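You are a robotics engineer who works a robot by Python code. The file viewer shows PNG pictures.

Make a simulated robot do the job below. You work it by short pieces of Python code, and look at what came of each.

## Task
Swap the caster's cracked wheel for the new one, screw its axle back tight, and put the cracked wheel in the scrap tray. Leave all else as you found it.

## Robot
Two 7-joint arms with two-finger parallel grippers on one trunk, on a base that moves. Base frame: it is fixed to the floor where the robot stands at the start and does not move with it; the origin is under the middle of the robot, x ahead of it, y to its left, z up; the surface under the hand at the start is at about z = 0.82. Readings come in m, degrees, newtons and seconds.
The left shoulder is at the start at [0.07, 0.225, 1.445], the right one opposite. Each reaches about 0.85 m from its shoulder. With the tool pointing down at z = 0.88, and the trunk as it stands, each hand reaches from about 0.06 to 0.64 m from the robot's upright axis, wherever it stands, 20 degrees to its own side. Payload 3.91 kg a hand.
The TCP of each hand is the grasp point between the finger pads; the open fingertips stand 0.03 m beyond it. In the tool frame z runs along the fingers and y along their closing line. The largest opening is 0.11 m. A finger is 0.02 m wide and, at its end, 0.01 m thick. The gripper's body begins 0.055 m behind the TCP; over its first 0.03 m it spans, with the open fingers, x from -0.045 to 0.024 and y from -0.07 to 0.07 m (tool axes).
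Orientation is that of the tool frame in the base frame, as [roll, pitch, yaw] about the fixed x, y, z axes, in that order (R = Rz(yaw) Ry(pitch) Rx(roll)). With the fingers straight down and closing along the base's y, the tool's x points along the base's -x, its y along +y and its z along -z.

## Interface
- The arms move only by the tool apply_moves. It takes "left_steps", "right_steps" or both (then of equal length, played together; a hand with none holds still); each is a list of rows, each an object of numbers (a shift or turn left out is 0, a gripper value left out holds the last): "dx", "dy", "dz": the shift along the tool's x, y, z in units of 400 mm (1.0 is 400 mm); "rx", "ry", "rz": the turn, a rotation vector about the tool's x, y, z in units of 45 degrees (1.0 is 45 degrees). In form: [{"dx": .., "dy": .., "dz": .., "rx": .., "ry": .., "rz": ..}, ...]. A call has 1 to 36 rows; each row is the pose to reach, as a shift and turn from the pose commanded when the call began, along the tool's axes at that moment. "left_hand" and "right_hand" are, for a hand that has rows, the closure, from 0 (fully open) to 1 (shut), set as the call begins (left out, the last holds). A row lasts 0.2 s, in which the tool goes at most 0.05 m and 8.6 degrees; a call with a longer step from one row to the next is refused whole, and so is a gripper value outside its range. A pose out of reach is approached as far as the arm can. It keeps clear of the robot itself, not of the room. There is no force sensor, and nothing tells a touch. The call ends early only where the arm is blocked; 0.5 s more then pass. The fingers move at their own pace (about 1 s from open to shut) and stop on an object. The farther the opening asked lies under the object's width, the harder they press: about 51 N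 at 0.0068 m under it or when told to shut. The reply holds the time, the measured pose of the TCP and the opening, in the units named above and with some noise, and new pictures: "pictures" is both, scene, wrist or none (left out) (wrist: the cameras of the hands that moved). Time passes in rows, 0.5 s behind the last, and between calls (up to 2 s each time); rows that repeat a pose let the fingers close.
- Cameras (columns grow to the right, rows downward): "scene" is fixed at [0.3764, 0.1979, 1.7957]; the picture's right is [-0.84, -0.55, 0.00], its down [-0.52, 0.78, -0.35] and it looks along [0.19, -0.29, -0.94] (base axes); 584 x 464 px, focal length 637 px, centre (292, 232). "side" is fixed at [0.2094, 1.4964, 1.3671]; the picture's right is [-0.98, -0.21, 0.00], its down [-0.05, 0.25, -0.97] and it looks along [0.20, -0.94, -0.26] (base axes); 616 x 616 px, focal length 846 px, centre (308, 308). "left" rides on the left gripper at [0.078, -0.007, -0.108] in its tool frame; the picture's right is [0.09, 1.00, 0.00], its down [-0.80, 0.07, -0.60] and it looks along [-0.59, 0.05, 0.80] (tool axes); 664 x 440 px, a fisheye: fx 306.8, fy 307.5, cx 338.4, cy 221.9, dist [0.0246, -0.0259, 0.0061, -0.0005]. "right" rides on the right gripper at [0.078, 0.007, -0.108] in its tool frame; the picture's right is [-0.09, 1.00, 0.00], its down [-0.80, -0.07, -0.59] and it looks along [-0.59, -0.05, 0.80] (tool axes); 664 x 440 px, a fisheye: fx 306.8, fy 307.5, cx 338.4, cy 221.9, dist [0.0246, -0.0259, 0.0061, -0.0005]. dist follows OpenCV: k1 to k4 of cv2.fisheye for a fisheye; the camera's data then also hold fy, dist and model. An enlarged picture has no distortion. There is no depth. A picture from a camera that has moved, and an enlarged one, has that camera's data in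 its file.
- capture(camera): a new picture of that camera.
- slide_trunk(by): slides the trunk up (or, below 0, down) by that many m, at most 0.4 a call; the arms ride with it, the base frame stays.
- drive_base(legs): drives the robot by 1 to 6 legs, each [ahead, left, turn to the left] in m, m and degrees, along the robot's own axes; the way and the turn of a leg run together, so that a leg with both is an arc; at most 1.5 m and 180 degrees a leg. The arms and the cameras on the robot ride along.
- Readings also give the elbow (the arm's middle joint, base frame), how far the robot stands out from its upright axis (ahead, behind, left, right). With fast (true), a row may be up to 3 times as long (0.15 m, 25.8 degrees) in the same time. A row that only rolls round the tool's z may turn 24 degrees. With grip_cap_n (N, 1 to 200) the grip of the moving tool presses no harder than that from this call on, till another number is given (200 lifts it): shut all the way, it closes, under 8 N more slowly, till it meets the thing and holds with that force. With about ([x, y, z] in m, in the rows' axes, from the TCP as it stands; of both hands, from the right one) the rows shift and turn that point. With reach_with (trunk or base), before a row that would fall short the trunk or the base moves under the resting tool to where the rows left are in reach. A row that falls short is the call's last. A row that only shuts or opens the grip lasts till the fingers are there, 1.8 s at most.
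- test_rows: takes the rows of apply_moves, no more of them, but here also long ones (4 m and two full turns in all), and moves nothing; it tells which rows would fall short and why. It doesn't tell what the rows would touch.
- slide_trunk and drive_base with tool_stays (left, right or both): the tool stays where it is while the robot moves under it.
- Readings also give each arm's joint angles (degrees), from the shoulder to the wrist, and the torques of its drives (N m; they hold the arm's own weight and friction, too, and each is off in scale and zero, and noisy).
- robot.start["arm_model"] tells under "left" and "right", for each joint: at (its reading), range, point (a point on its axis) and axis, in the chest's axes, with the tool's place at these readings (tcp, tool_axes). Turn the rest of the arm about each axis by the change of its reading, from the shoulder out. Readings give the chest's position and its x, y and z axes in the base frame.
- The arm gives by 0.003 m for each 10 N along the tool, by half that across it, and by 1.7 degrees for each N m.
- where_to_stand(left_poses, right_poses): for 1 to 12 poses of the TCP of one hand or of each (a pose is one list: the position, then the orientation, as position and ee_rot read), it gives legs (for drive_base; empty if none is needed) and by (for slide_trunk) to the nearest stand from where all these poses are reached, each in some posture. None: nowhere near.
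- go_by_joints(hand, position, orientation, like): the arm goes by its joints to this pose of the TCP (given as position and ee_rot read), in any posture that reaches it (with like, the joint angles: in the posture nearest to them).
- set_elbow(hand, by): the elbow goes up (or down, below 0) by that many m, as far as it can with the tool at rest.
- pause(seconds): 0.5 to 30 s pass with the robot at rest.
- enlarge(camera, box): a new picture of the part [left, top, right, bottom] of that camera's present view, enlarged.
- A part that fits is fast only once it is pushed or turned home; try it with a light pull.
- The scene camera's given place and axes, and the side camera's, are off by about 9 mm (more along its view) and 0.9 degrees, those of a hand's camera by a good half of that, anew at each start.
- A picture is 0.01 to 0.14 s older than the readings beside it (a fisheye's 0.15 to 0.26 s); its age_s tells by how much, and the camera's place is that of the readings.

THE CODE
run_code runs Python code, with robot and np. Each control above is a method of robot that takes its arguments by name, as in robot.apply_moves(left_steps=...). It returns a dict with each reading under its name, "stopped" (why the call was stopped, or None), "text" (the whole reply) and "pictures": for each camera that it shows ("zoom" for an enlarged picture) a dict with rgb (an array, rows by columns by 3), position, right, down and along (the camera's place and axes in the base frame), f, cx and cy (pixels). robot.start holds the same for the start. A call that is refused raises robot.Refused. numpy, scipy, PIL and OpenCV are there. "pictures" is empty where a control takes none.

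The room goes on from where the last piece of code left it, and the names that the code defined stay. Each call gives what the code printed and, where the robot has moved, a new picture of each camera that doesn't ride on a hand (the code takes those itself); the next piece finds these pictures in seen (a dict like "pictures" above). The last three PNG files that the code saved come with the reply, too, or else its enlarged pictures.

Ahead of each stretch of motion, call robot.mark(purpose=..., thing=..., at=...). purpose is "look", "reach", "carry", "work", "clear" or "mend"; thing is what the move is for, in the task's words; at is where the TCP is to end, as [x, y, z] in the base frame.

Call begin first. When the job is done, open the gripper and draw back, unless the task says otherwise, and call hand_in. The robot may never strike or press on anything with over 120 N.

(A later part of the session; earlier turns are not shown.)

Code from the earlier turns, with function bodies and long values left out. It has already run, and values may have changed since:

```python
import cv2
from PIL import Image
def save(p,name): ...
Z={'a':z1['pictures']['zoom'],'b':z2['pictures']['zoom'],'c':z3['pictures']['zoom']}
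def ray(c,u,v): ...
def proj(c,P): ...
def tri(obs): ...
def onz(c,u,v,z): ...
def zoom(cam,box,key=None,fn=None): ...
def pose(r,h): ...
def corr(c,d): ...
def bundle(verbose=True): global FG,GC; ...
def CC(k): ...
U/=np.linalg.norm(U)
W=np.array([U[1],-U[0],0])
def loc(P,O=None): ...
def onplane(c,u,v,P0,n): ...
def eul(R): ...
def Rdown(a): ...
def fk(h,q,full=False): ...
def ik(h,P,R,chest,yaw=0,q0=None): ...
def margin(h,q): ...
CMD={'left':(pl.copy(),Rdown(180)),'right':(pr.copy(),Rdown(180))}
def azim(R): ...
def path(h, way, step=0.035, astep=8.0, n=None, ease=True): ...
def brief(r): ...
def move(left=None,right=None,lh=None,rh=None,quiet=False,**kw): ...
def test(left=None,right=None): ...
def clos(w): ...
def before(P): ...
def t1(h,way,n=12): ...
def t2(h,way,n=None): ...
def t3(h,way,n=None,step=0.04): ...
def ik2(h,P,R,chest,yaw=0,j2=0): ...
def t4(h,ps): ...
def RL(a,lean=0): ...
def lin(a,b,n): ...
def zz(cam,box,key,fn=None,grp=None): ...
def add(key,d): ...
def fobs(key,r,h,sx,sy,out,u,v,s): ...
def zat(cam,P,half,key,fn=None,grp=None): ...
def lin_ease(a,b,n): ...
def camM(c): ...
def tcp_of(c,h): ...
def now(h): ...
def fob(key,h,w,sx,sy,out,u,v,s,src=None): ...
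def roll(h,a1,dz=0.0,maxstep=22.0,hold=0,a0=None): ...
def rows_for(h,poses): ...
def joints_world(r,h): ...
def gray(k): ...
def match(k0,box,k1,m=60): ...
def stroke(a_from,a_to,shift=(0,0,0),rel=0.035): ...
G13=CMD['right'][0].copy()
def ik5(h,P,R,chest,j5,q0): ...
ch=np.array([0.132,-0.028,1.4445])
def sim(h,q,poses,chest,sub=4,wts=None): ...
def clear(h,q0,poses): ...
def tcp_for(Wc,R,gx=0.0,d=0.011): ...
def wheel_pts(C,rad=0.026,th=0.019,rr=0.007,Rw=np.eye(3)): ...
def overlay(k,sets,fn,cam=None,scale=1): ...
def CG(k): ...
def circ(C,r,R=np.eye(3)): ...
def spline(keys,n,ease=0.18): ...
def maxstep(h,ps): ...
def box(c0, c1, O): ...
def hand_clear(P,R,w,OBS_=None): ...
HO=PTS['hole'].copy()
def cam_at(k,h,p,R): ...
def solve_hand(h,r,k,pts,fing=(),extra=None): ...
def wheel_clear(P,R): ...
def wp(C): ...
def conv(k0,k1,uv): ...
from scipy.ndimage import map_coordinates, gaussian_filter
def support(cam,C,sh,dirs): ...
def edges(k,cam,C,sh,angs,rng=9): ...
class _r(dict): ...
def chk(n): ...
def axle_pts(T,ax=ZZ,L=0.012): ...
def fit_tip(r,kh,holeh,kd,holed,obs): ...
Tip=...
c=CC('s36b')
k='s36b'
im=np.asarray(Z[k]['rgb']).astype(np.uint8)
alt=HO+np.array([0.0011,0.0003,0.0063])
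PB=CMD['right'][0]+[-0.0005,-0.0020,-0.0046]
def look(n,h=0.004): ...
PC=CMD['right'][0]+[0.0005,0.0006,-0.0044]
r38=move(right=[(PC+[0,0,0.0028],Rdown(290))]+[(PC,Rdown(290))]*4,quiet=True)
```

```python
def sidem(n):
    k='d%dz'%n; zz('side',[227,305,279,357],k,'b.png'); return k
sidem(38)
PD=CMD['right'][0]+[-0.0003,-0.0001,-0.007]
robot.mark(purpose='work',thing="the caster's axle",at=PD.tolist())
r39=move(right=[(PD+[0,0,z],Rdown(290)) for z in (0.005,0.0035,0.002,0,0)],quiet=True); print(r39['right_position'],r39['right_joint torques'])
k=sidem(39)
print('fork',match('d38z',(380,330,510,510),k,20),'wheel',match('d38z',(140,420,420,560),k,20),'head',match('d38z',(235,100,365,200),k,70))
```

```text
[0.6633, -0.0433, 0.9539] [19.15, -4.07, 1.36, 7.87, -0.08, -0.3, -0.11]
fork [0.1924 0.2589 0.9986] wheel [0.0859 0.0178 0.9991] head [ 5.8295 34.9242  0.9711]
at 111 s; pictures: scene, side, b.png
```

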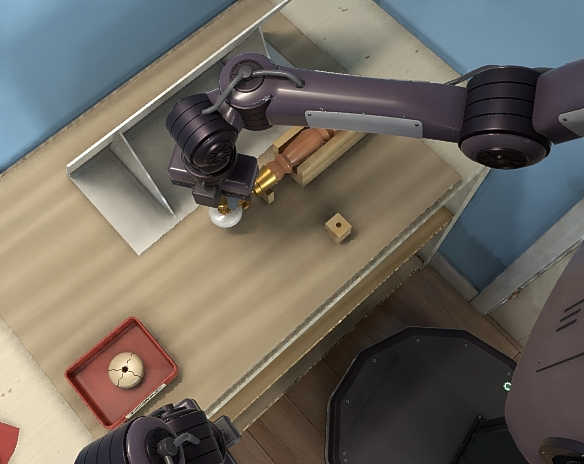

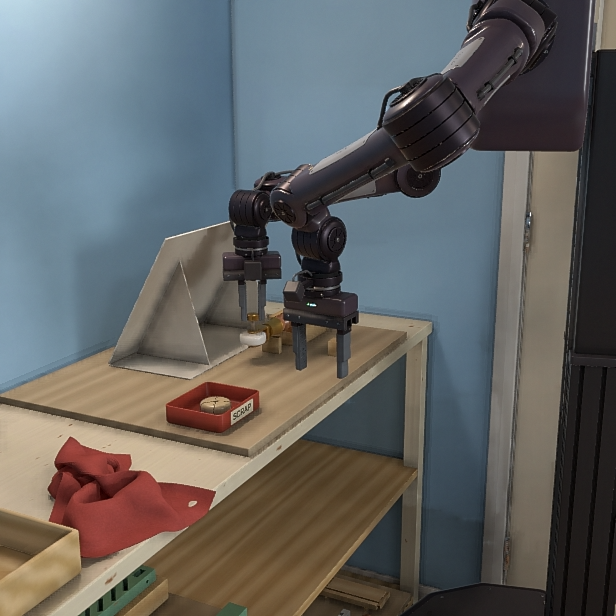

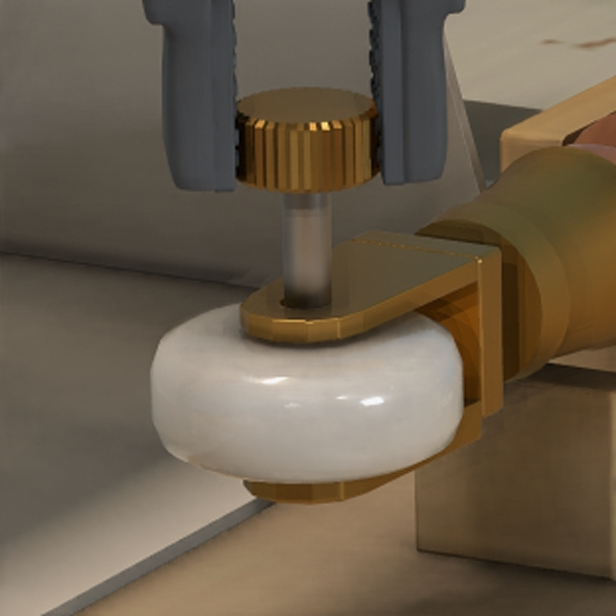

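```python
PE=CMD['right'][0]+[0.0004,0.0003,-0.0178]
P_=CMD['right'][0].copy()
robot.mark(purpose='work',thing="the caster's axle",at=PE.tolist())
r40=move(right=[(P_+(PE-P_)*s,Rdown(290)) for s in (0.2,0.45,0.68,0.85,0.95,1,1)],quiet=True); print(r40['right_position'],r40['right_joint torques'],PE,G13)
k=sidem(40)
print('fork',match('d38z',(380,330,510,510),k,20),'wheel',match('d38z',(140,420,420,480),k,20))
print('head vs d13',match('d13',(250,260,360,345),k,30),'fork vs d13',match('d13',(455,380,505,500),k,20), Z['d13']['f'],Z[k]['f'])
```

```text
[0.6649, -0.0429, 0.9368] [19.07, -3.36, 1.0, 7.27, 0.36, 0.03, -0.12] [ 0.6671 -0.042   0.9345] [ 0.667  -0.0408  0.9353]
fork [3.0419 1.2697 0.9887] wheel [2.3361 0.6002 0.9945]
head vs d13 [ 3.0904 -0.0477  0.9642] fork vs d13 [ 5.4565 -3.1601  0.8033] 10024.5 10024.5
at 113 s; pictures: scene, side, b.png
```

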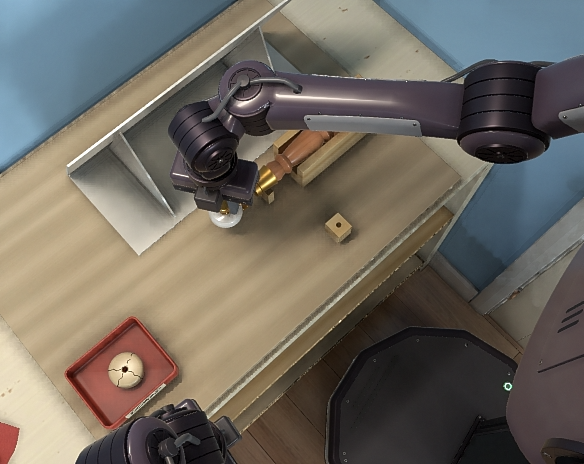

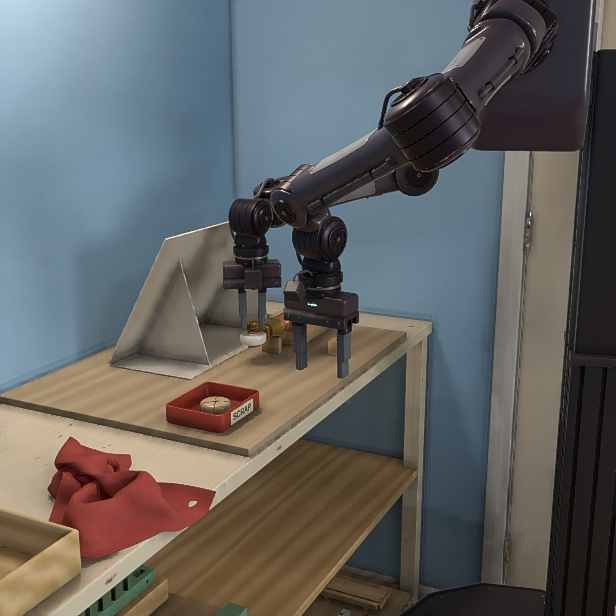

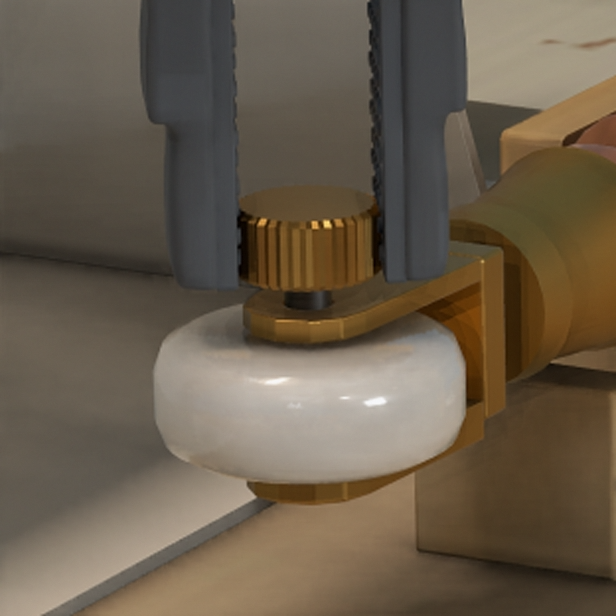

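```python
P_=CMD['right'][0]+[0.0005,0.0002,-0.0011]
def roll_at(P,a0,a1,maxstep=22.0):
    n=max(1,int(np.ceil(abs(a1-a0)/maxstep*1.25))); t=np.arange(1,n+1)/n; t=t-0.25*np.sin(2*np.pi*t)/(2*np.pi)
    return [(np.array(P,float),Rdown(a0+(a1-a0)*s)) for s in t]
st=[(P_,Rdown(287))]+roll_at(P_,287,50)
t4('right',st); print(np.round(sim('right',r40['right_joint angles'],st,ch)[::2]))
st2=[(P_,Rdown(287))]+roll_at(P_,287,50,14); t4('right',st2)
st3=[(P_,Rdown(287))]+roll_at(P_,287,70); t4('right',st3)
```

```text
right every row is in reach
[[ 34.  -6. -25.  46. -42. -77. -41.]
 [ 31.  -8. -22.  50. -31. -80. -27.]
 [ 28.  -9. -21.  53. -16. -82. -10.]
 [ 26. -12. -21.  54.   3. -82.  12.]
 [ 26. -15. -21.  52.  24. -81.  34.]
 [ 28. -20. -17.  47.  41. -77.  56.]
 [ 31. -24. -10.  42.  52. -71.  75.]
 [ 34. -27.  -3.  38.  58. -66.  93.]]
   right every row is in reach
   right every row is in reach
at 113 s; pictures: scene, side
```

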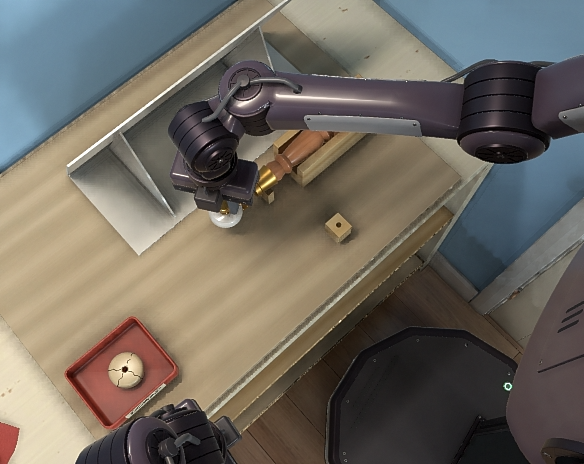

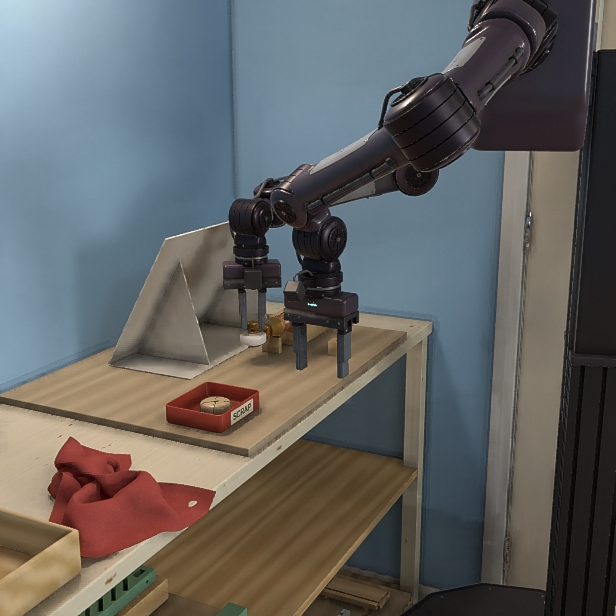

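```python
robot.mark(purpose='work',thing="the caster's axle",at=P_.tolist())
r41=move(right=st)
k=sidem(41); zat('right',HO+[0,0,0.008],60,'r41','a.png','r41')
print('fork',match('d40z',(400,250,510,440),k,20),'wheel',match('d40z',(140,400,420,510),k,20),'head',match('d40z',(245,185,310,290),k,30))
```

```text
right err mm [-2.591   0.2257  1.4327] deg [-0.1924 -0.2301  0.2   ]
left [0.4672 0.2493 0.9564] [-179.9, 2.0, 69.9] w 0.0656 q [35.0, 63.5, -69.4, 106.9, -65.4, -27.7, 12.2] tq [9.61, 7.28, 5.79, 3.11, 0.01, 0.02, -0.06]
right [ 0.665  -0.0416  0.9348] [179.7, 0.0, 50.2] w 0.0228 q [25.5, -9.7, -21.9, 56.6, -7.2, -83.3, 160.9] tq [15.99, -5.21, 0.11, 6.89, -0.11, -0.01, -0.12]
t 116.3 stopped None chest [0.1299, -0.0254, 1.4438] base [0.1252, -0.0304, 0.2]
fork [-4.7901  1.1267  0.9894] wheel [-4.7289  1.5375  0.9908] head [ 30.     -30.       0.4571]
at 116 s; pictures: scene, side, b.png, a.png
```

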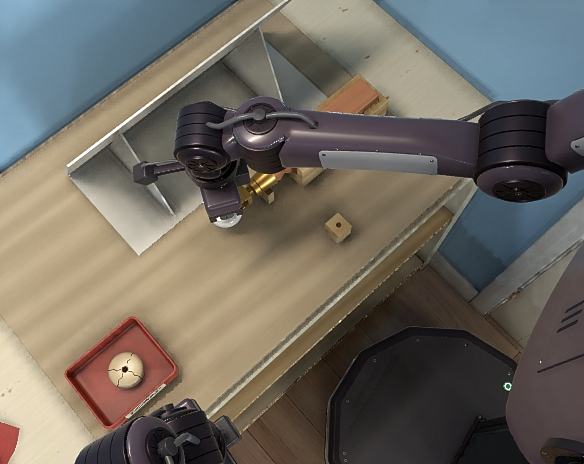

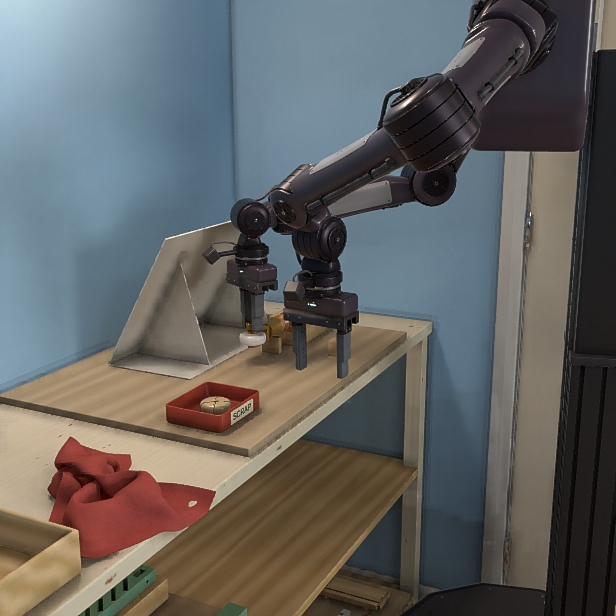

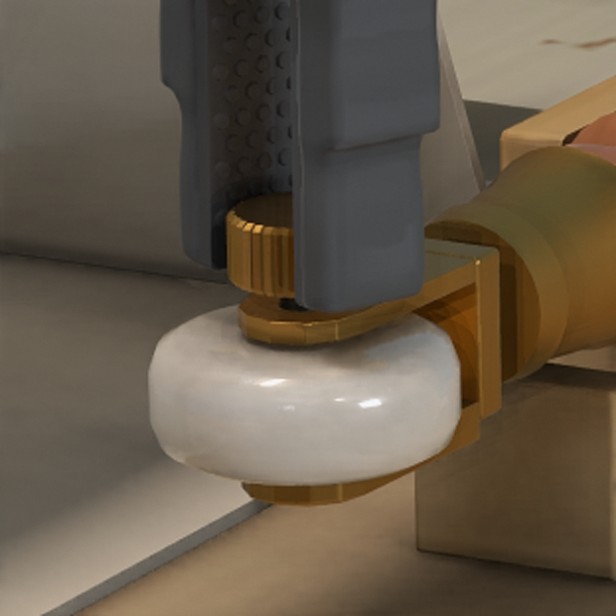

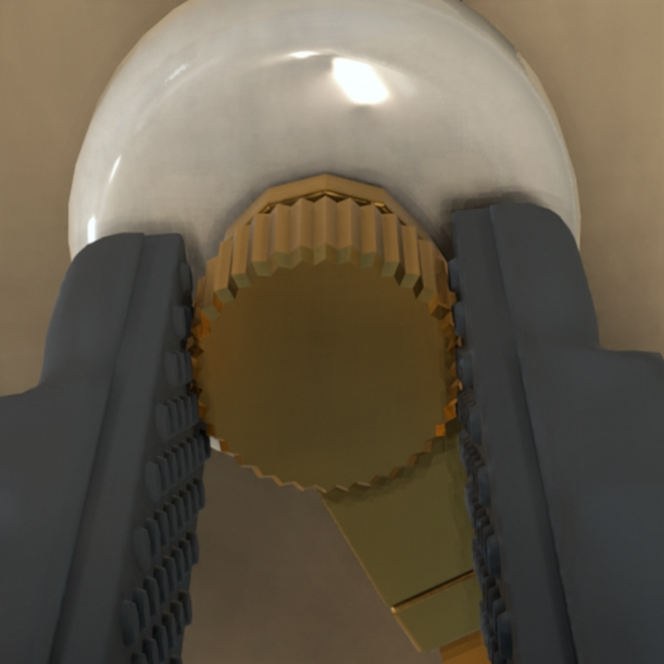

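```python
def headgap(k):
    w=match('d41z',(140,400,420,510),k,20); h=match('d41z',(222,205,262,300),k,35); return w,h,(h[1]-w[1])/5.77
robot.mark(purpose='work',thing="the caster's axle",at=CMD['right'][0].tolist())
r42=stroke(290,50); print(headgap(sidem(42)))
if r42 is not None and not r42['stopped']:
    r43=stroke(290,50); print(headgap(sidem(43)))
```

```text
right every row is in reach
back [0.6649, -0.0431, 0.9328] [179.8, -0.1, -69.8] [52.8, -1.9, -60.5, 34.0, -68.3, -42.7, -2.9] -0.11
   right every row is in reach
done [0.6655, -0.044, 0.9332] [-179.8, 0.1, 50.2] 0.0232 [25.5, -9.9, -21.3, 56.1, -7.1, -83.3, 160.4] [19.64, -5.54, 0.11, 9.75, -0.1, -0.15, -0.15] 124.9
(array([-0.488 , -2.6802,  0.9898]), array([-1.8435,  1.6861,  0.9739]), np.float64(0.7567212786170392))
   right every row is in reach
back [0.6668, -0.0425, 0.9339] [179.9, -0.2, -69.8] [54.0, -1.9, -63.2, 33.7, -68.6, -40.3, -1.2] -0.07
   right every row is in reach
done [0.6652, -0.0414, 0.9339] [-180.0, -0.2, 50.0] 0.0231 [25.7, -9.4, -21.4, 56.1, -10.6, -83.0, 163.9] [17.86, -4.65, -0.41, 8.21, 0.11, -0.33, -0.06] 133.8
(array([ 3.4028, -1.8418,  0.9933]), array([3.7449, 7.5234, 0.9553]), np.float64(1.6230729439229652))
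at 134 s; pictures: scene, side, b.png
```

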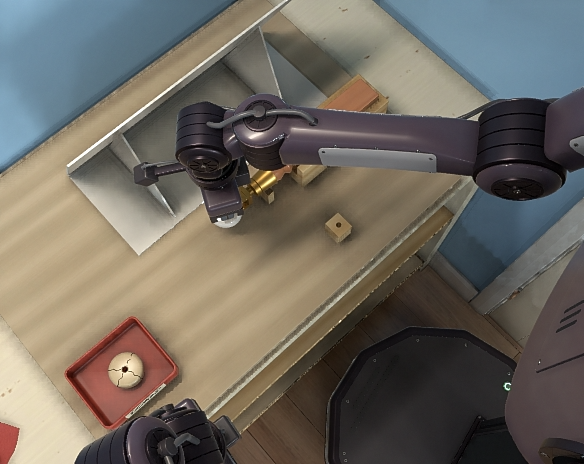

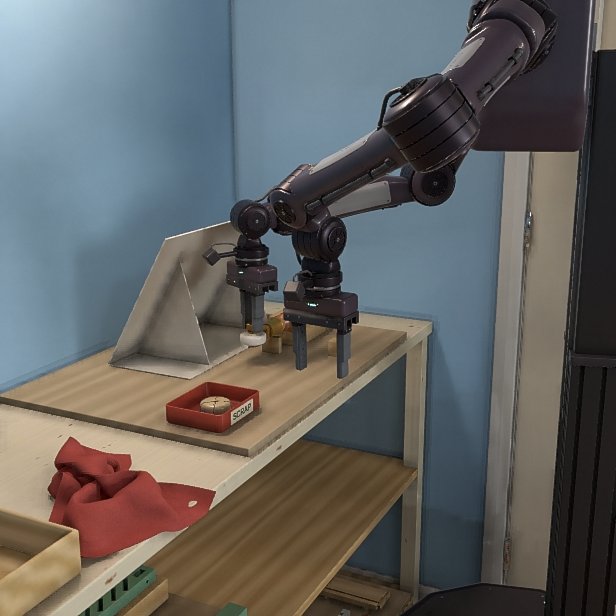

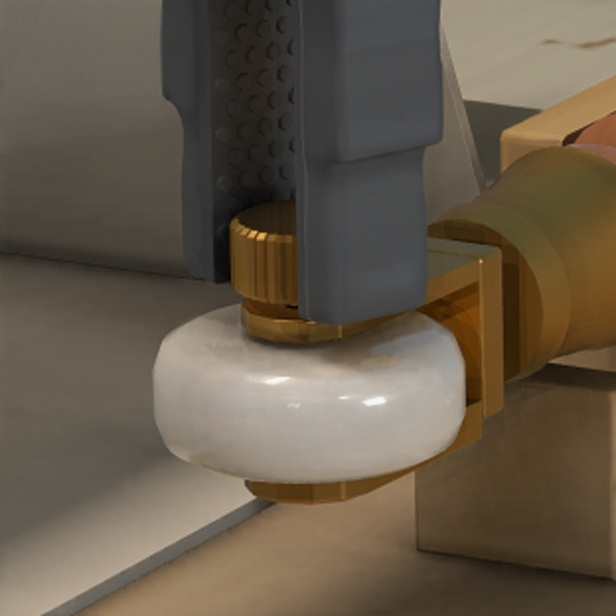

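```python
def gap(k):
    h=match('d4',(226,295,300,380),k,35); f=match('d4',(236,394,310,414),k,15); l=match('d4',(240,556,345,585),k,15); b=match('d4',(458,400,505,500),k,15)
    print(k,'head',h,'plate',f,'low',l,'bridge',b,'gap mm',round((l[1]-h[1])/5.77,2))
for k in ('d41z','d42z','d43z'): gap(k)
robot.mark(purpose='work',thing="the caster's axle",at=CMD['right'][0].tolist())
r44=stroke(290,50); gap(sidem(44))
```

```text
d41z head [  0.9754 -21.3967   0.6905] plate [0.3458 1.1418 0.6525] low [-1.585   1.2409  0.9856] bridge [ 0.2655 -0.2825  0.775 ] gap mm 3.92
d42z head [ -0.6284 -19.7126   0.7137] plate [-2.2124 -2.7122  0.5612] low [-1.5787 -0.1253  0.9632] bridge [-0.6707 -1.8018  0.6817] gap mm 3.39
d43z head [  4.9461 -13.7979   0.7482] plate [ 2.9622 -0.8083  0.5317] low [ 1.259  -0.5962  0.9884] bridge [ 4.2987 -1.3145  0.6217] gap mm 2.29
   right every row is in reach
back [0.6652, -0.0426, 0.9332] [180.0, 0.0, -69.5] [53.0, -1.5, -61.6, 34.7, -68.3, -41.8, -2.3] -0.1
   right every row is in reach
done [0.6664, -0.0424, 0.932] [-180.0, -0.2, 50.2] 0.0233 [25.5, -9.8, -21.4, 56.0, -7.4, -82.9, 160.7] [19.59, -5.28, 0.27, 9.26, 0.12, -0.37, -0.14] 141.9
d44z head [ 0.5588 -9.9363  0.7481] plate [-1.8333 -1.8562  0.3803] low [-0.7018 -0.3665  0.9722] bridge [ 1.6227 -2.7544  0.623 ] gap mm 1.66
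at 142 s; pictures: scene, side, b.png
```

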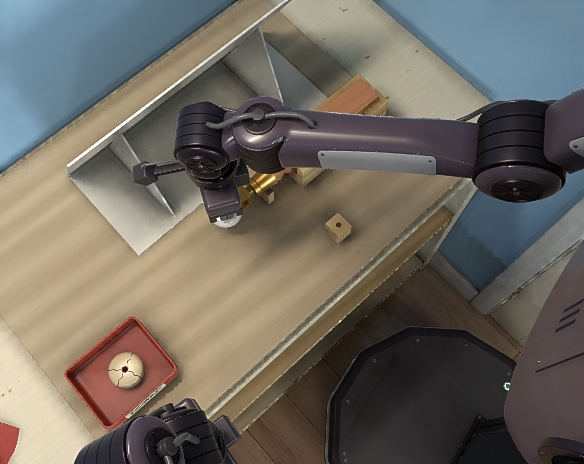

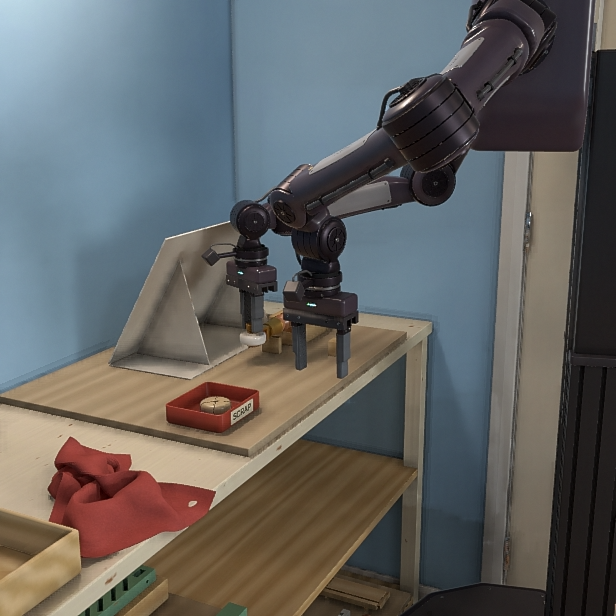

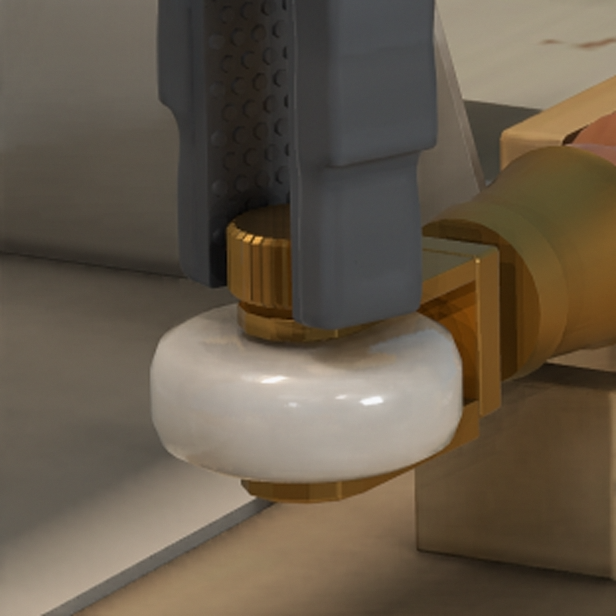

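```python
robot.mark(purpose='work',thing="the caster's axle",at=CMD['right'][0].tolist())
r45=stroke(290,50,shift=(0,0,0.0003)); gap(sidem(45))
```

```text
right every row is in reach
back [0.6661, -0.0423, 0.935] [179.8, -0.4, -69.5] [53.5, -2.0, -62.1, 33.9, -68.7, -41.6, -1.9] -0.09
   right every row is in reach
done [0.6654, -0.0433, 0.9337] [-179.9, 0.0, 50.1] 0.0229 [25.6, -9.4, -21.3, 56.3, -10.6, -83.1, 163.7] [17.75, -2.97, 0.97, 8.09, 0.53, -0.5, -0.05] 149.9
d45z head [ 2.6821 -4.5109  0.7044] plate [ 0.0407 -1.2078  0.5659] low [-0.3537 -0.2773  0.9822] bridge [ 2.9991 -2.2504  0.5704] gap mm 0.73
at 150 s; pictures: scene, side, b.png
```

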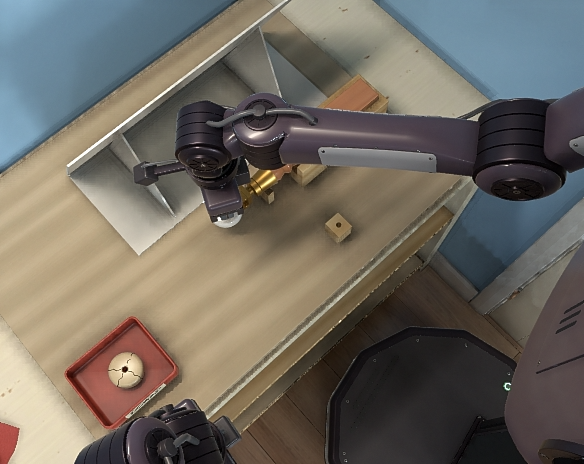

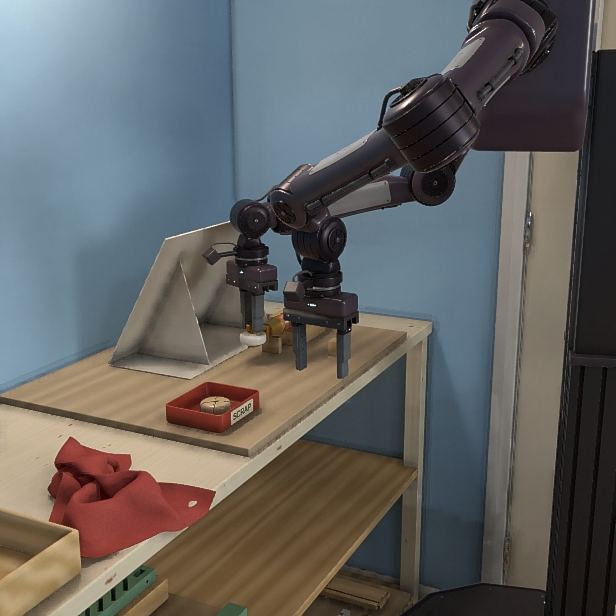

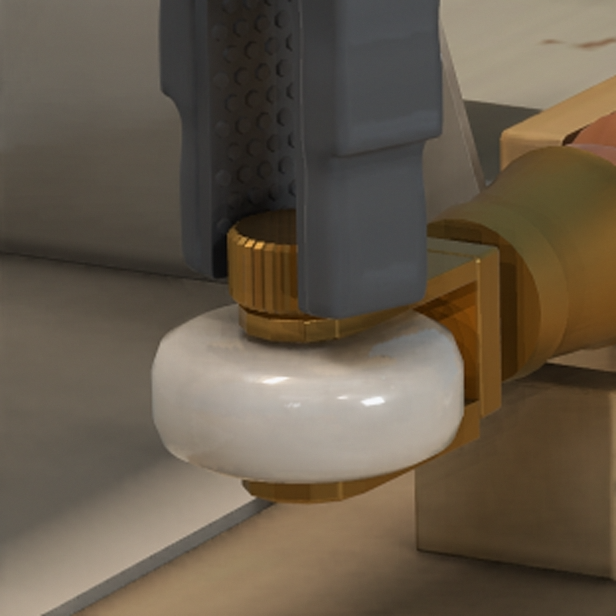

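```python
robot.mark(purpose='work',thing="the caster's axle",at=CMD['right'][0].tolist())
r46=stroke(300,135,shift=(0,0,-0.0008))
def rep(r,a): 
    yaw=r['right_ee_rot'][2]%360; print('cmd',a,'yaw lag',round(yaw-a,1),'tq7',r['right_joint torques'][6],'w',r['right_grip_width'],'pos',r['right_position'],'t',r['t'])
a=135; rep(r46,a); rr=r46
while a>55 and rr['right_joint torques'][6]<0.1 and not rr['stopped']:
    ps=[(CMD['right'][0],Rdown(a-d)) for d in (10,20)]
    if not t4('right',ps): break
    a-=20; rr=move(right=ps,quiet=True); rep(rr,a)
k=sidem(47); zat('right',HO+[0,0,0.008],60,'r47','a.png','r47')
```

```text
right every row is in reach
back [0.6658, -0.0413, 0.9338] [179.7, 0.0, -59.7] [53.8, -2.1, -63.1, 33.2, -68.4, -40.1, -11.8] -0.06
   right every row is in reach
done [0.6658, -0.0414, 0.9323] [-179.9, -0.2, 134.9] 0.0234 [32.7, -5.9, -24.2, 48.7, -42.2, -77.7, 110.3] [20.62, -4.28, 1.99, 8.79, -0.03, -0.34, -0.12] 157.4
cmd 135 yaw lag -0.1 tq7 -0.12 w 0.0234 pos [0.6658, -0.0414, 0.9323] t 157.4
   right every row is in reach
cmd 115 yaw lag 0.1 tq7 -0.1 w 0.0234 pos [0.6661, -0.0413, 0.9325] t 158.4
   right every row is in reach
cmd 95 yaw lag 0.0 tq7 -0.08 w 0.0234 pos [0.6654, -0.0411, 0.9328] t 159.1
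   right every row is in reach
cmd 75 yaw lag 0.3 tq7 0.03 w 0.0234 pos [0.6658, -0.0417, 0.9321] t 160.0
   right every row is in reach
cmd 55 yaw lag 0.6 tq7 0.06 w 0.0231 pos [0.6653, -0.0419, 0.9329] t 161.4
at 161 s; pictures: scene, side, b.png, a.png
```

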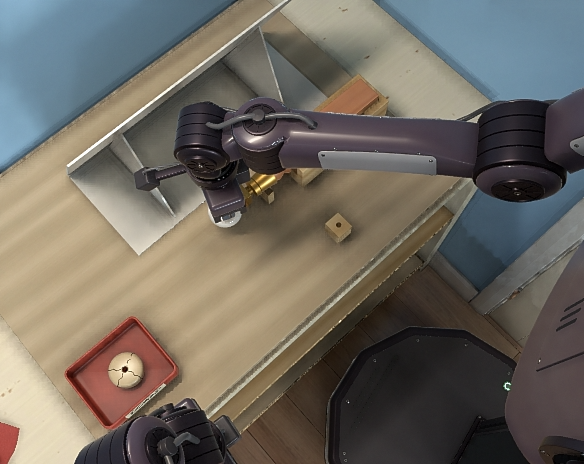

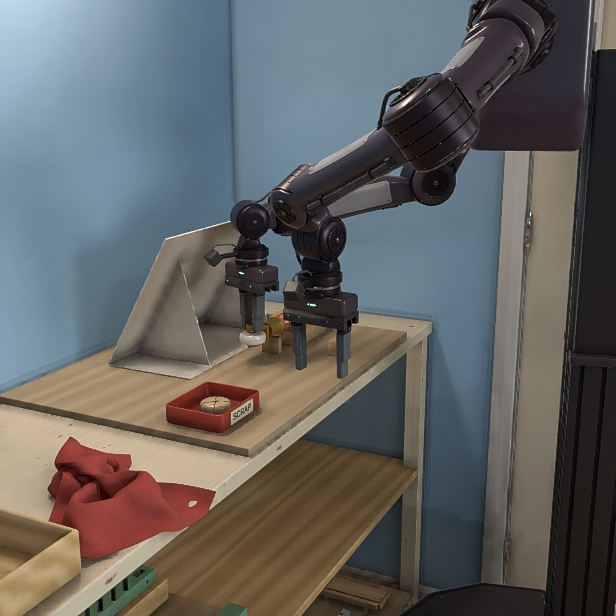

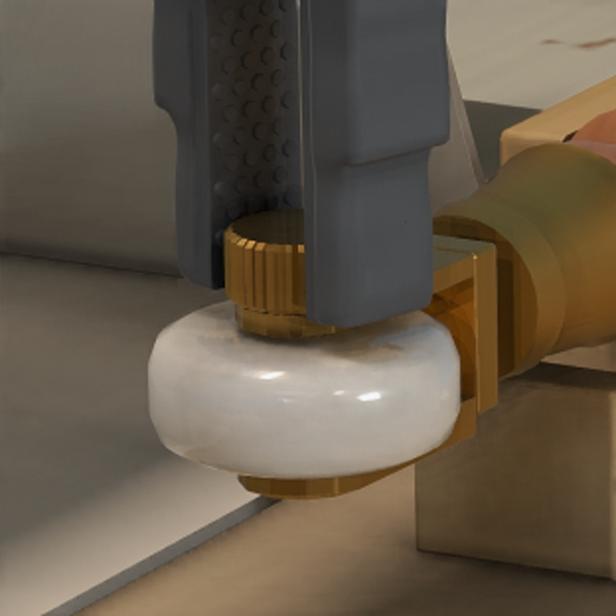

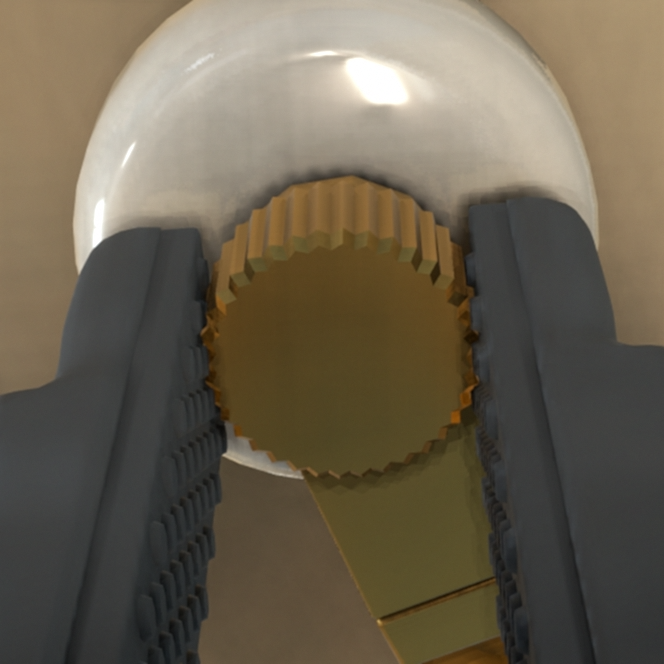

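```python
print(rr['right_joint angles']); gap('d47z')
robot.mark(purpose='work',thing="the caster's axle",at=CMD['right'][0].tolist())
move(right=[CMD['right']],rh=clos(0.035),quiet=True)
back=roll('right',150)
if t4('right',back):
    rb=move(right=back,quiet=True); rep(rb,150)
    rc=move(right=[CMD['right']]*2,rh=1.0,quiet=True); rep(rc,150)
    zat('right',HO+[0,0,0.008],60,'r48',None,'r48')
    a=150; rr=rc
    for i in range(3):
        ps=[(CMD['right'][0],Rdown(a-d)) for d in (5,10,10)]
        a-=10; rr=move(right=ps,quiet=True); rep(rr,a)
        zat('right',HO+[0,0,0.008],60,'r48_%d'%i,'a.png','r48_%d'%i)
        if rr['right_joint torques'][6]>0.4 or rr['stopped']: break
    k=sidem(49)
```

```text
[25.4, -9.9, -21.7, 56.0, -6.3, -83.0, 154.4]
d47z head [-5.5697 -5.5553  0.8069] plate [ 0.6266 -4.5685  0.4671] low [ 0.3589 -1.4157  0.8676] bridge [-0.3675 -7.1052  0.5687] gap mm 0.72
   right every row is in reach
cmd 150 yaw lag 0.5 tq7 -0.06 w 0.0348 pos [0.6643, -0.0433, 0.9333] t 164.9
cmd 150 yaw lag 0.0 tq7 -0.06 w 0.023 pos [0.6652, -0.0449, 0.934] t 165.9
cmd 140 yaw lag 0.6 tq7 0.14 w 0.023 pos [0.6648, -0.0449, 0.9339] t 166.7
cmd 130 yaw lag 0.8 tq7 0.26 w 0.0229 pos [0.6652, -0.0451, 0.9338] t 167.4
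cmd 120 yaw lag 0.6 tq7 0.07 w 0.0236 pos [0.665, -0.0448, 0.9337] t 168.1
at 168 s; pictures: scene, side, a.png, b.png
```

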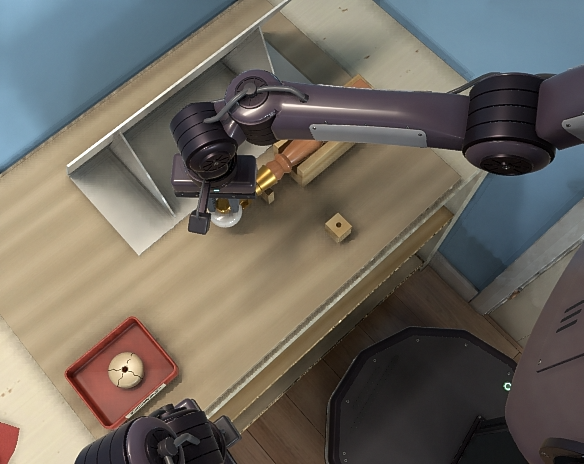

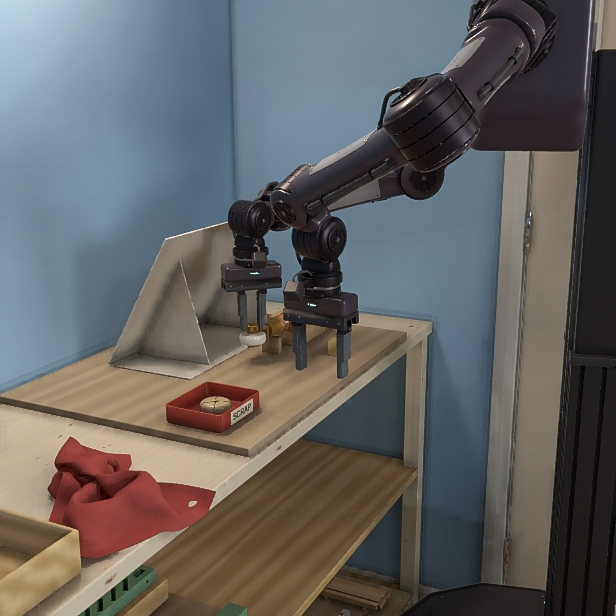

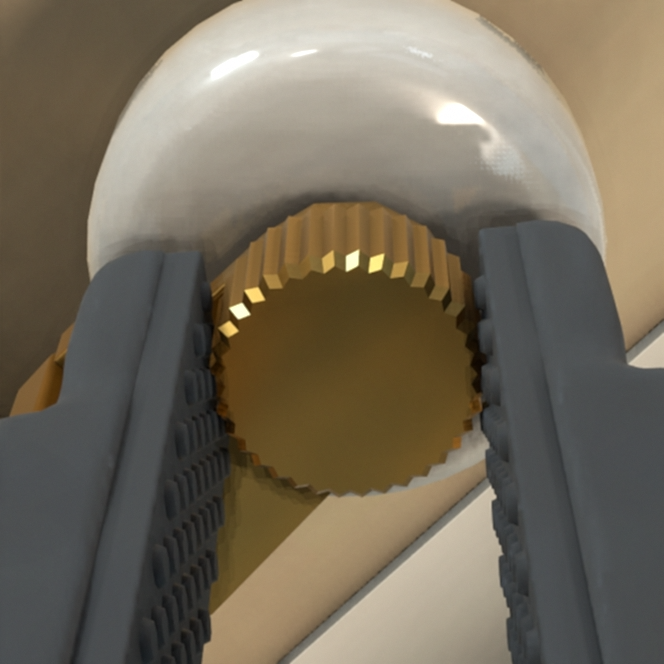

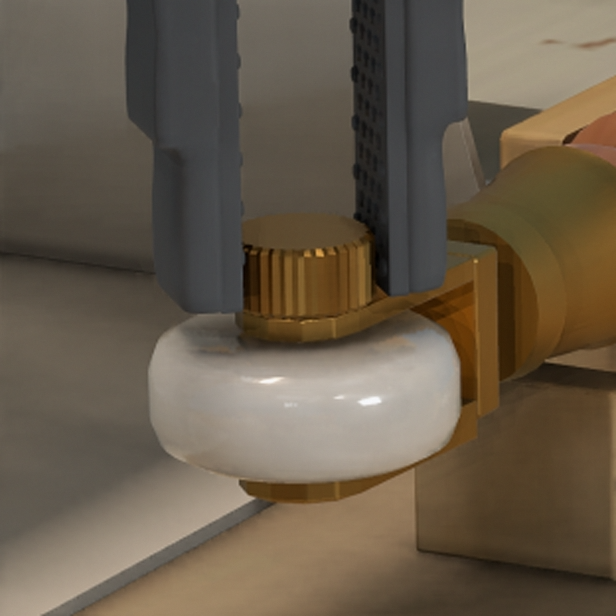

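```python
ks=['r47','r48','r48_0','r48_1','r48_2']
tiles=[]
for k in ks:
    ox=Z[k]['cx']-Z['r48']['cx']; oy=Z[k]['cy']-Z['r48']['cy']
    M=np.float32([[1,0,-ox],[0,1,-oy]]); im=cv2.warpAffine(np.asarray(Z[k]['rgb']).astype(np.uint8),M,(664,664))
    tiles.append(im)
print([(Z[k]['cx'],Z[k]['cy'],Z[k]['f']) for k in ks])
t=[cv2.resize(x[170:530,180:520],None,fx=1.6,fy=1.6,interpolation=cv2.INTER_CUBIC) for x in tiles[1:]]
Image.fromarray(np.vstack([np.hstack(t[:2]),np.hstack(t[2:])])).save('a.png')
```

```text
[(350.9, 587.1, 1613.7), (345.5, 608.9, 1608.5), (345.5, 592.2, 1611.9), (350.9, 603.4, 1610.2), (357.0, 608.9, 1608.5)]
at 168 s; pictures: a.png
```

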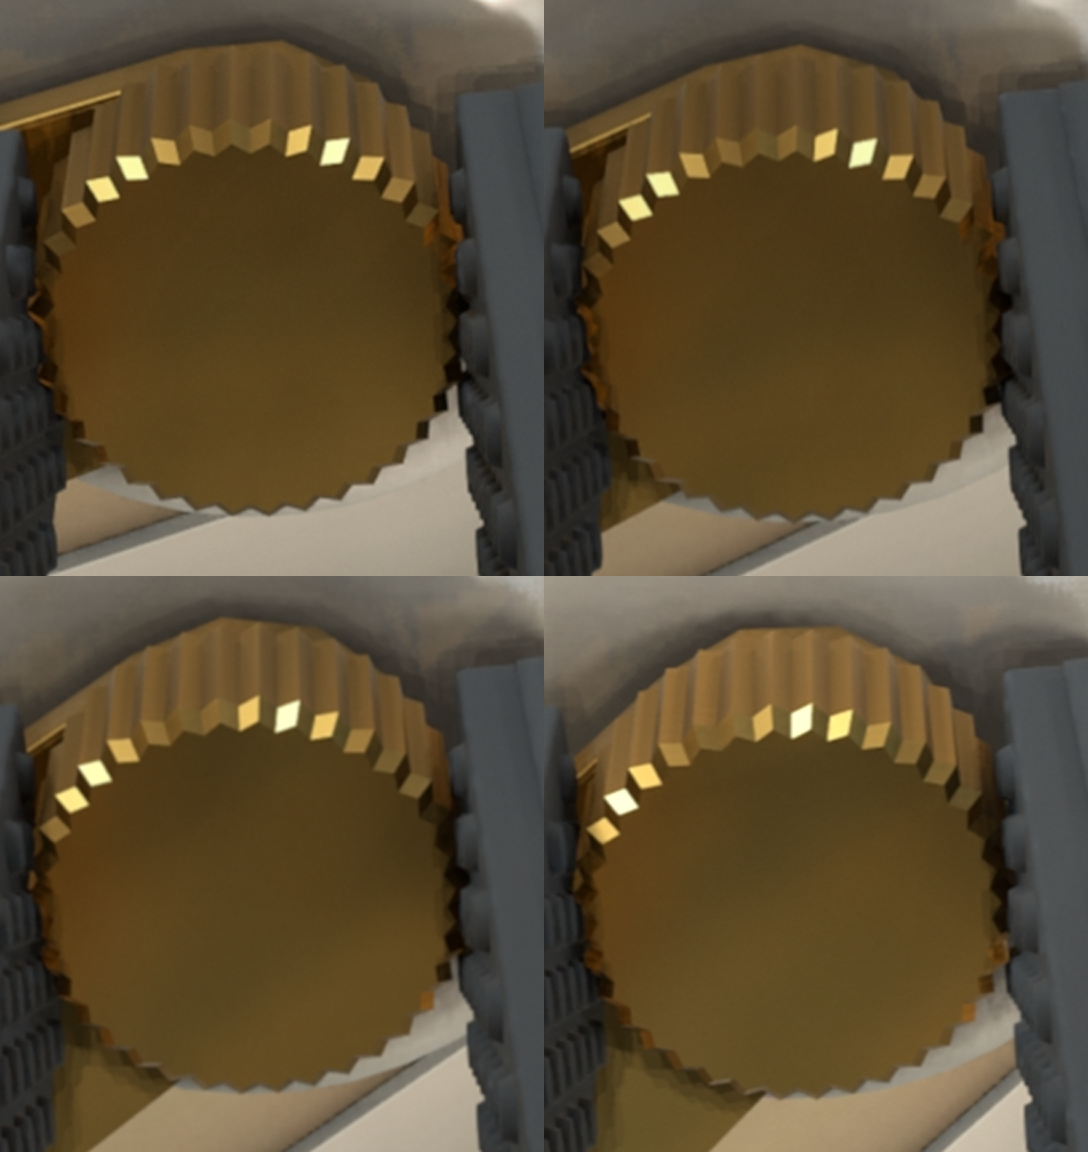

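```python
def polar(k,h,cx,cy,rs,angs):
    # sample on a plane h metres along the tool from the TCP, centred on the head, in tool axes
    c=cam_at(k,'right',np.zeros(3),np.eye(3)); im=gaussian_filter(gray(k),0.7)
    A,Rr=np.meshgrid(np.radians(angs),rs); P=np.stack([cx+Rr*np.cos(A),cy+Rr*np.sin(A),h+0*A],-1); uv=proj(c,P.reshape(-1,3))
    return map_coordinates(im,[uv[:,1]-0.5,uv[:,0]-0.5],order=1).reshape(A.shape)
def topview(k,h,half=0.02,n=400):
    c=cam_at(k,'right',np.zeros(3),np.eye(3)); g=np.linspace(-half,half,n); Y,X=np.meshgrid(g,-g); uv=proj(c,np.stack([X,Y,h+0*X],-1).reshape(-1,3)).astype(np.float32)
    return cv2.remap(np.asarray(Z[k]['rgb']).astype(np.uint8),uv[:,0].reshape(n,n)-0.5,uv[:,1].reshape(n,n)-0.5,cv2.INTER_CUBIC)
Image.fromarray(np.vstack([np.hstack([topview(k,0.0205,0.016,520) for k in kk]) for kk in (ks[1:3],ks[3:5])])).save('a.png')
angs=np.arange(-50,50,0.25)
for k in ks[1:]:
    best=None
    for cx in np.arange(-0.0015,0.0016,0.00025):
        for cy in np.arange(-0.001,0.0011,0.00025):
            a2=np.arange(140,220,0.25)
            s=polar(k,0.0212,cx,cy,np.array([0.0119,0.0121]),a2).mean(0); s=s-gaussian_filter(s,20)
            f=(s*np.exp(1j*np.radians(a2)*36)).mean()
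            if best is None or abs(f)>abs(best[0]): best=(f,cx,cy)
    f,cx,cy=best; print(k,'rear teeth phase deg',round(np.degrees(np.angle(f))/36,2),round(abs(f),1),cx,cy, 'hand yaw',round(azim(tcp_of(Z[k],'right')[1]),2))
```

```text
r48 rear teeth phase deg -4.86 17.2 0.0005 0.0 hand yaw 150.11
r48_0 rear teeth phase deg 0.56 11.8 0.0 0.0 hand yaw 140.62
r48_1 rear teeth phase deg 2.63 8.8 0.0005 0.0 hand yaw 130.79
r48_2 rear teeth phase deg -0.08 6.9 -0.00025 -0.00075 hand yaw 120.53
at 168 s; pictures: a.png
```

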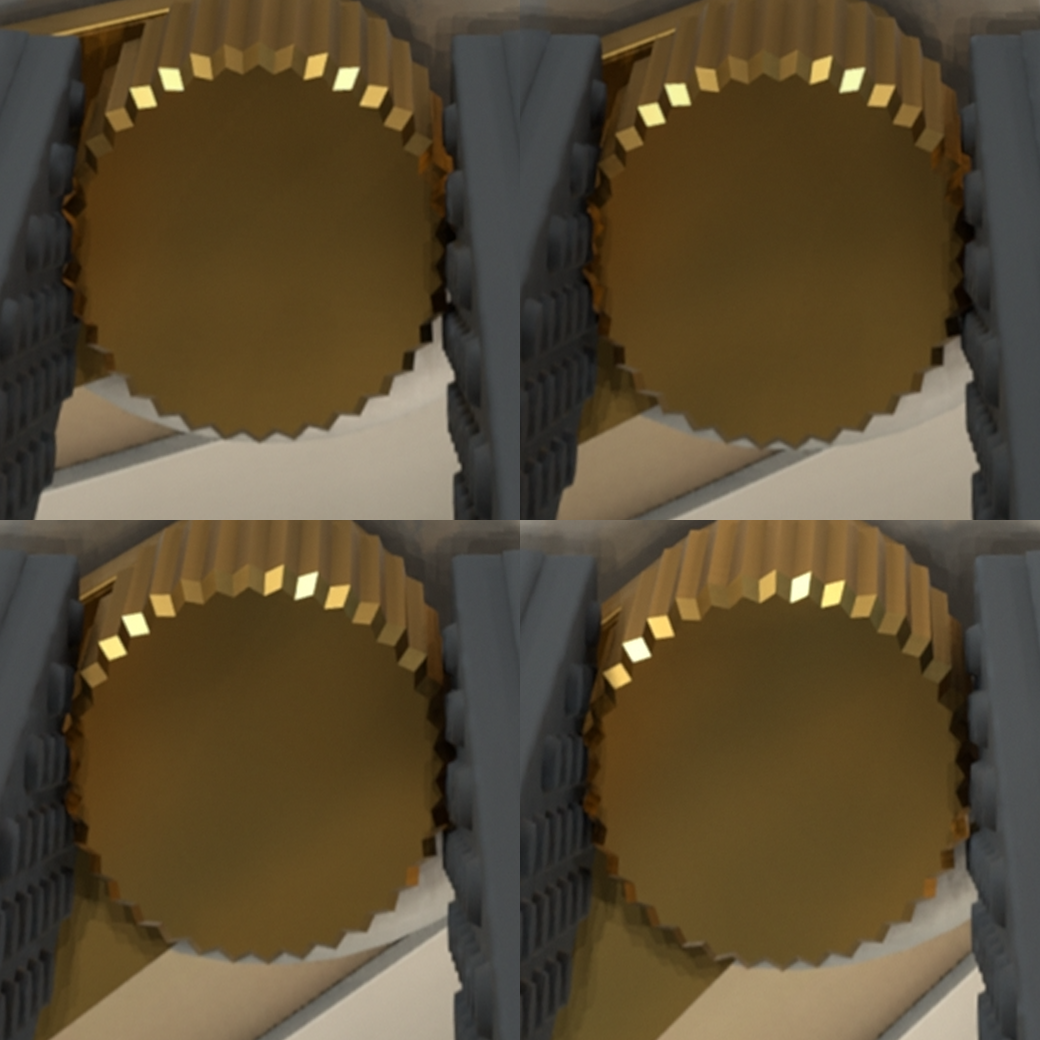

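```python
zz('side',[232,315,282,360],'b2n'); print([(Z[k]['cx'],Z[k]['cy'],Z[k]['f']) for k in ('b2','b2n')])
A=np.asarray(Z['b2']['rgb']).astype(np.uint8); B=np.asarray(Z['b2n']['rgb']).astype(np.uint8)
Image.fromarray(np.hstack([cv2.resize(x[100:300,150:370],None,fx=3,fy=3,interpolation=cv2.INTER_CUBIC) for x in (A,B)])).save('a.png')
import matplotlib; matplotlib.use('Agg'); import matplotlib.pyplot as plt
fig,ax=plt.subplots(2,1,figsize=(12,8))
for k,x0 in (('b2',255),('b2n',253)):
    im=np.asarray(Z[k]['rgb']).astype(float)
    ax[0].plot(np.arange(110,290),im[110:290,x0-18:x0+18].mean((1,2)),label=k); ax[1].plot(np.arange(395,450),im[395:450,x0-5:x0+25].mean((1,2)),label=k)
for a_ in ax: a_.grid(); a_.legend()
plt.savefig('b.png',dpi=80)
```

```text
[(936.3, -55.4, 10425.5), (936.3, -55.4, 10425.5)]
Traceback (most recent call last):
  File "code98", line 5, in <module>
    import matplotlib; matplotlib.use('Agg'); import matplotlib.pyplot as plt
    ^^^^^^^^^^^^^^^^^
ModuleNotFoundError: No module named 'matplotlib'
at 168 s; pictures: a.png
```

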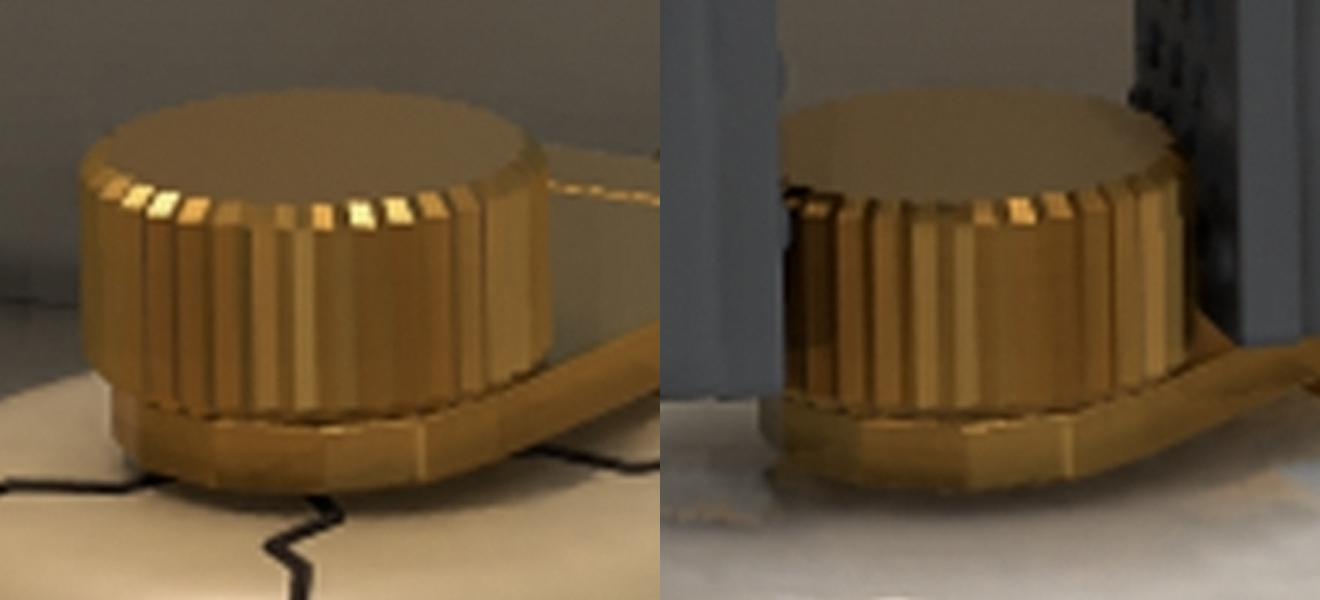

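```python
def edge_y(k,x0,x1,y0,y1,ch_=None):
    im=np.asarray(Z[k]['rgb']).astype(float); pr=im[y0:y1,x0:x1].mean(1)
    s=(pr[:,0]-pr[:,2])/(pr.sum(1)+1) if ch_=='hue' else pr.mean(1)
    g=abs(np.gradient(gaussian_filter(s,0.8))); i=g[1:-1].argmax()+1; w=g[max(0,i-2):i+3]; return y0+(w*np.arange(max(0,i-2),max(0,i-2)+len(w))).sum()/w.sum()
for k,dx in (('b2',0),('b2n',-5)):
    top=edge_y(k,240+dx,275+dx,120,140,'hue'); hb=edge_y(k,245+dx,268+dx,231,239); pb=edge_y(k,240+dx,256+dx,255,272,'hue'); lb=edge_y(k,250+dx,280+dx,424,442,'hue')
    print(k,'head top',round(top,2),'head bottom',round(hb,2),'plate bottom',round(pb,2),'low plate bottom',round(lb,2),'| top-plate',round(pb-top,2),'top-low',round(lb-top,2))
```

```text
b2 head top 129.21 head bottom 236.13 plate bottom 266.58 low plate bottom 431.26 | top-plate 137.37 top-low 302.05
b2n head top 128.85 head bottom 236.02 plate bottom 262.32 low plate bottom 430.27 | top-plate 133.48 top-low 301.42
at 168 s; pictures: none, as the robot has not moved
```

```python
P_=CMD['right'][0].copy(); END=np.array([0.53,-0.20,0.99])
rp=[(P_+[0,0,z],Rdown(120)) for z in (0.008,0.024)]+spline([(P_+[0,0,0.024],120),(P_-0.045*W-0.02*U+[0,0,0.052],118),(END,105)],9,0.12)
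Q=clear('right',rr['right_joint angles'],rp); print(maxstep('right',rp),np.round(Q[:,6]))
if t4('right',rp):
    robot.mark(purpose='clear',thing="the caster's axle",at=END.tolist())
    ra=move(right=[CMD['right']],rh=clos(0.045),quiet=True); print(ra['right_grip_width'])
    if ra['right_grip_width']>0.035:
        r50=move(right=rp,left=[CMD['left']],rh=0.0,lh=0.0)
        zz('side',[232,315,282,360],'b2f','a.png'); zz('scene',[203,180,263,235],'a2f','b.png'); zz('scene',[55,310,195,440],'s_trayf','c.png')
```

```text
right end q [  -5.   -9.    6.  104.  -47. -101.  114.] min dist joint-centre to panel edge 0.088 elbow U -0.156 j5 range -47.0 -35.0
(np.float64(0.03507018160653878), np.float64(2.6141211573651275)) [117. 118. 119. 120. 121. 122. 122. 121. 119. 117. 114.]
   right 11 the arm would meet the robot's body; short by 0.02 m and 1.0 degrees [6, 7, 8, 9, 10, 11] [([0.601, -0.06, 0.987], 117), ([0.53, -0.2, 0.99], 105)]
at 168 s; pictures: scene, side
```

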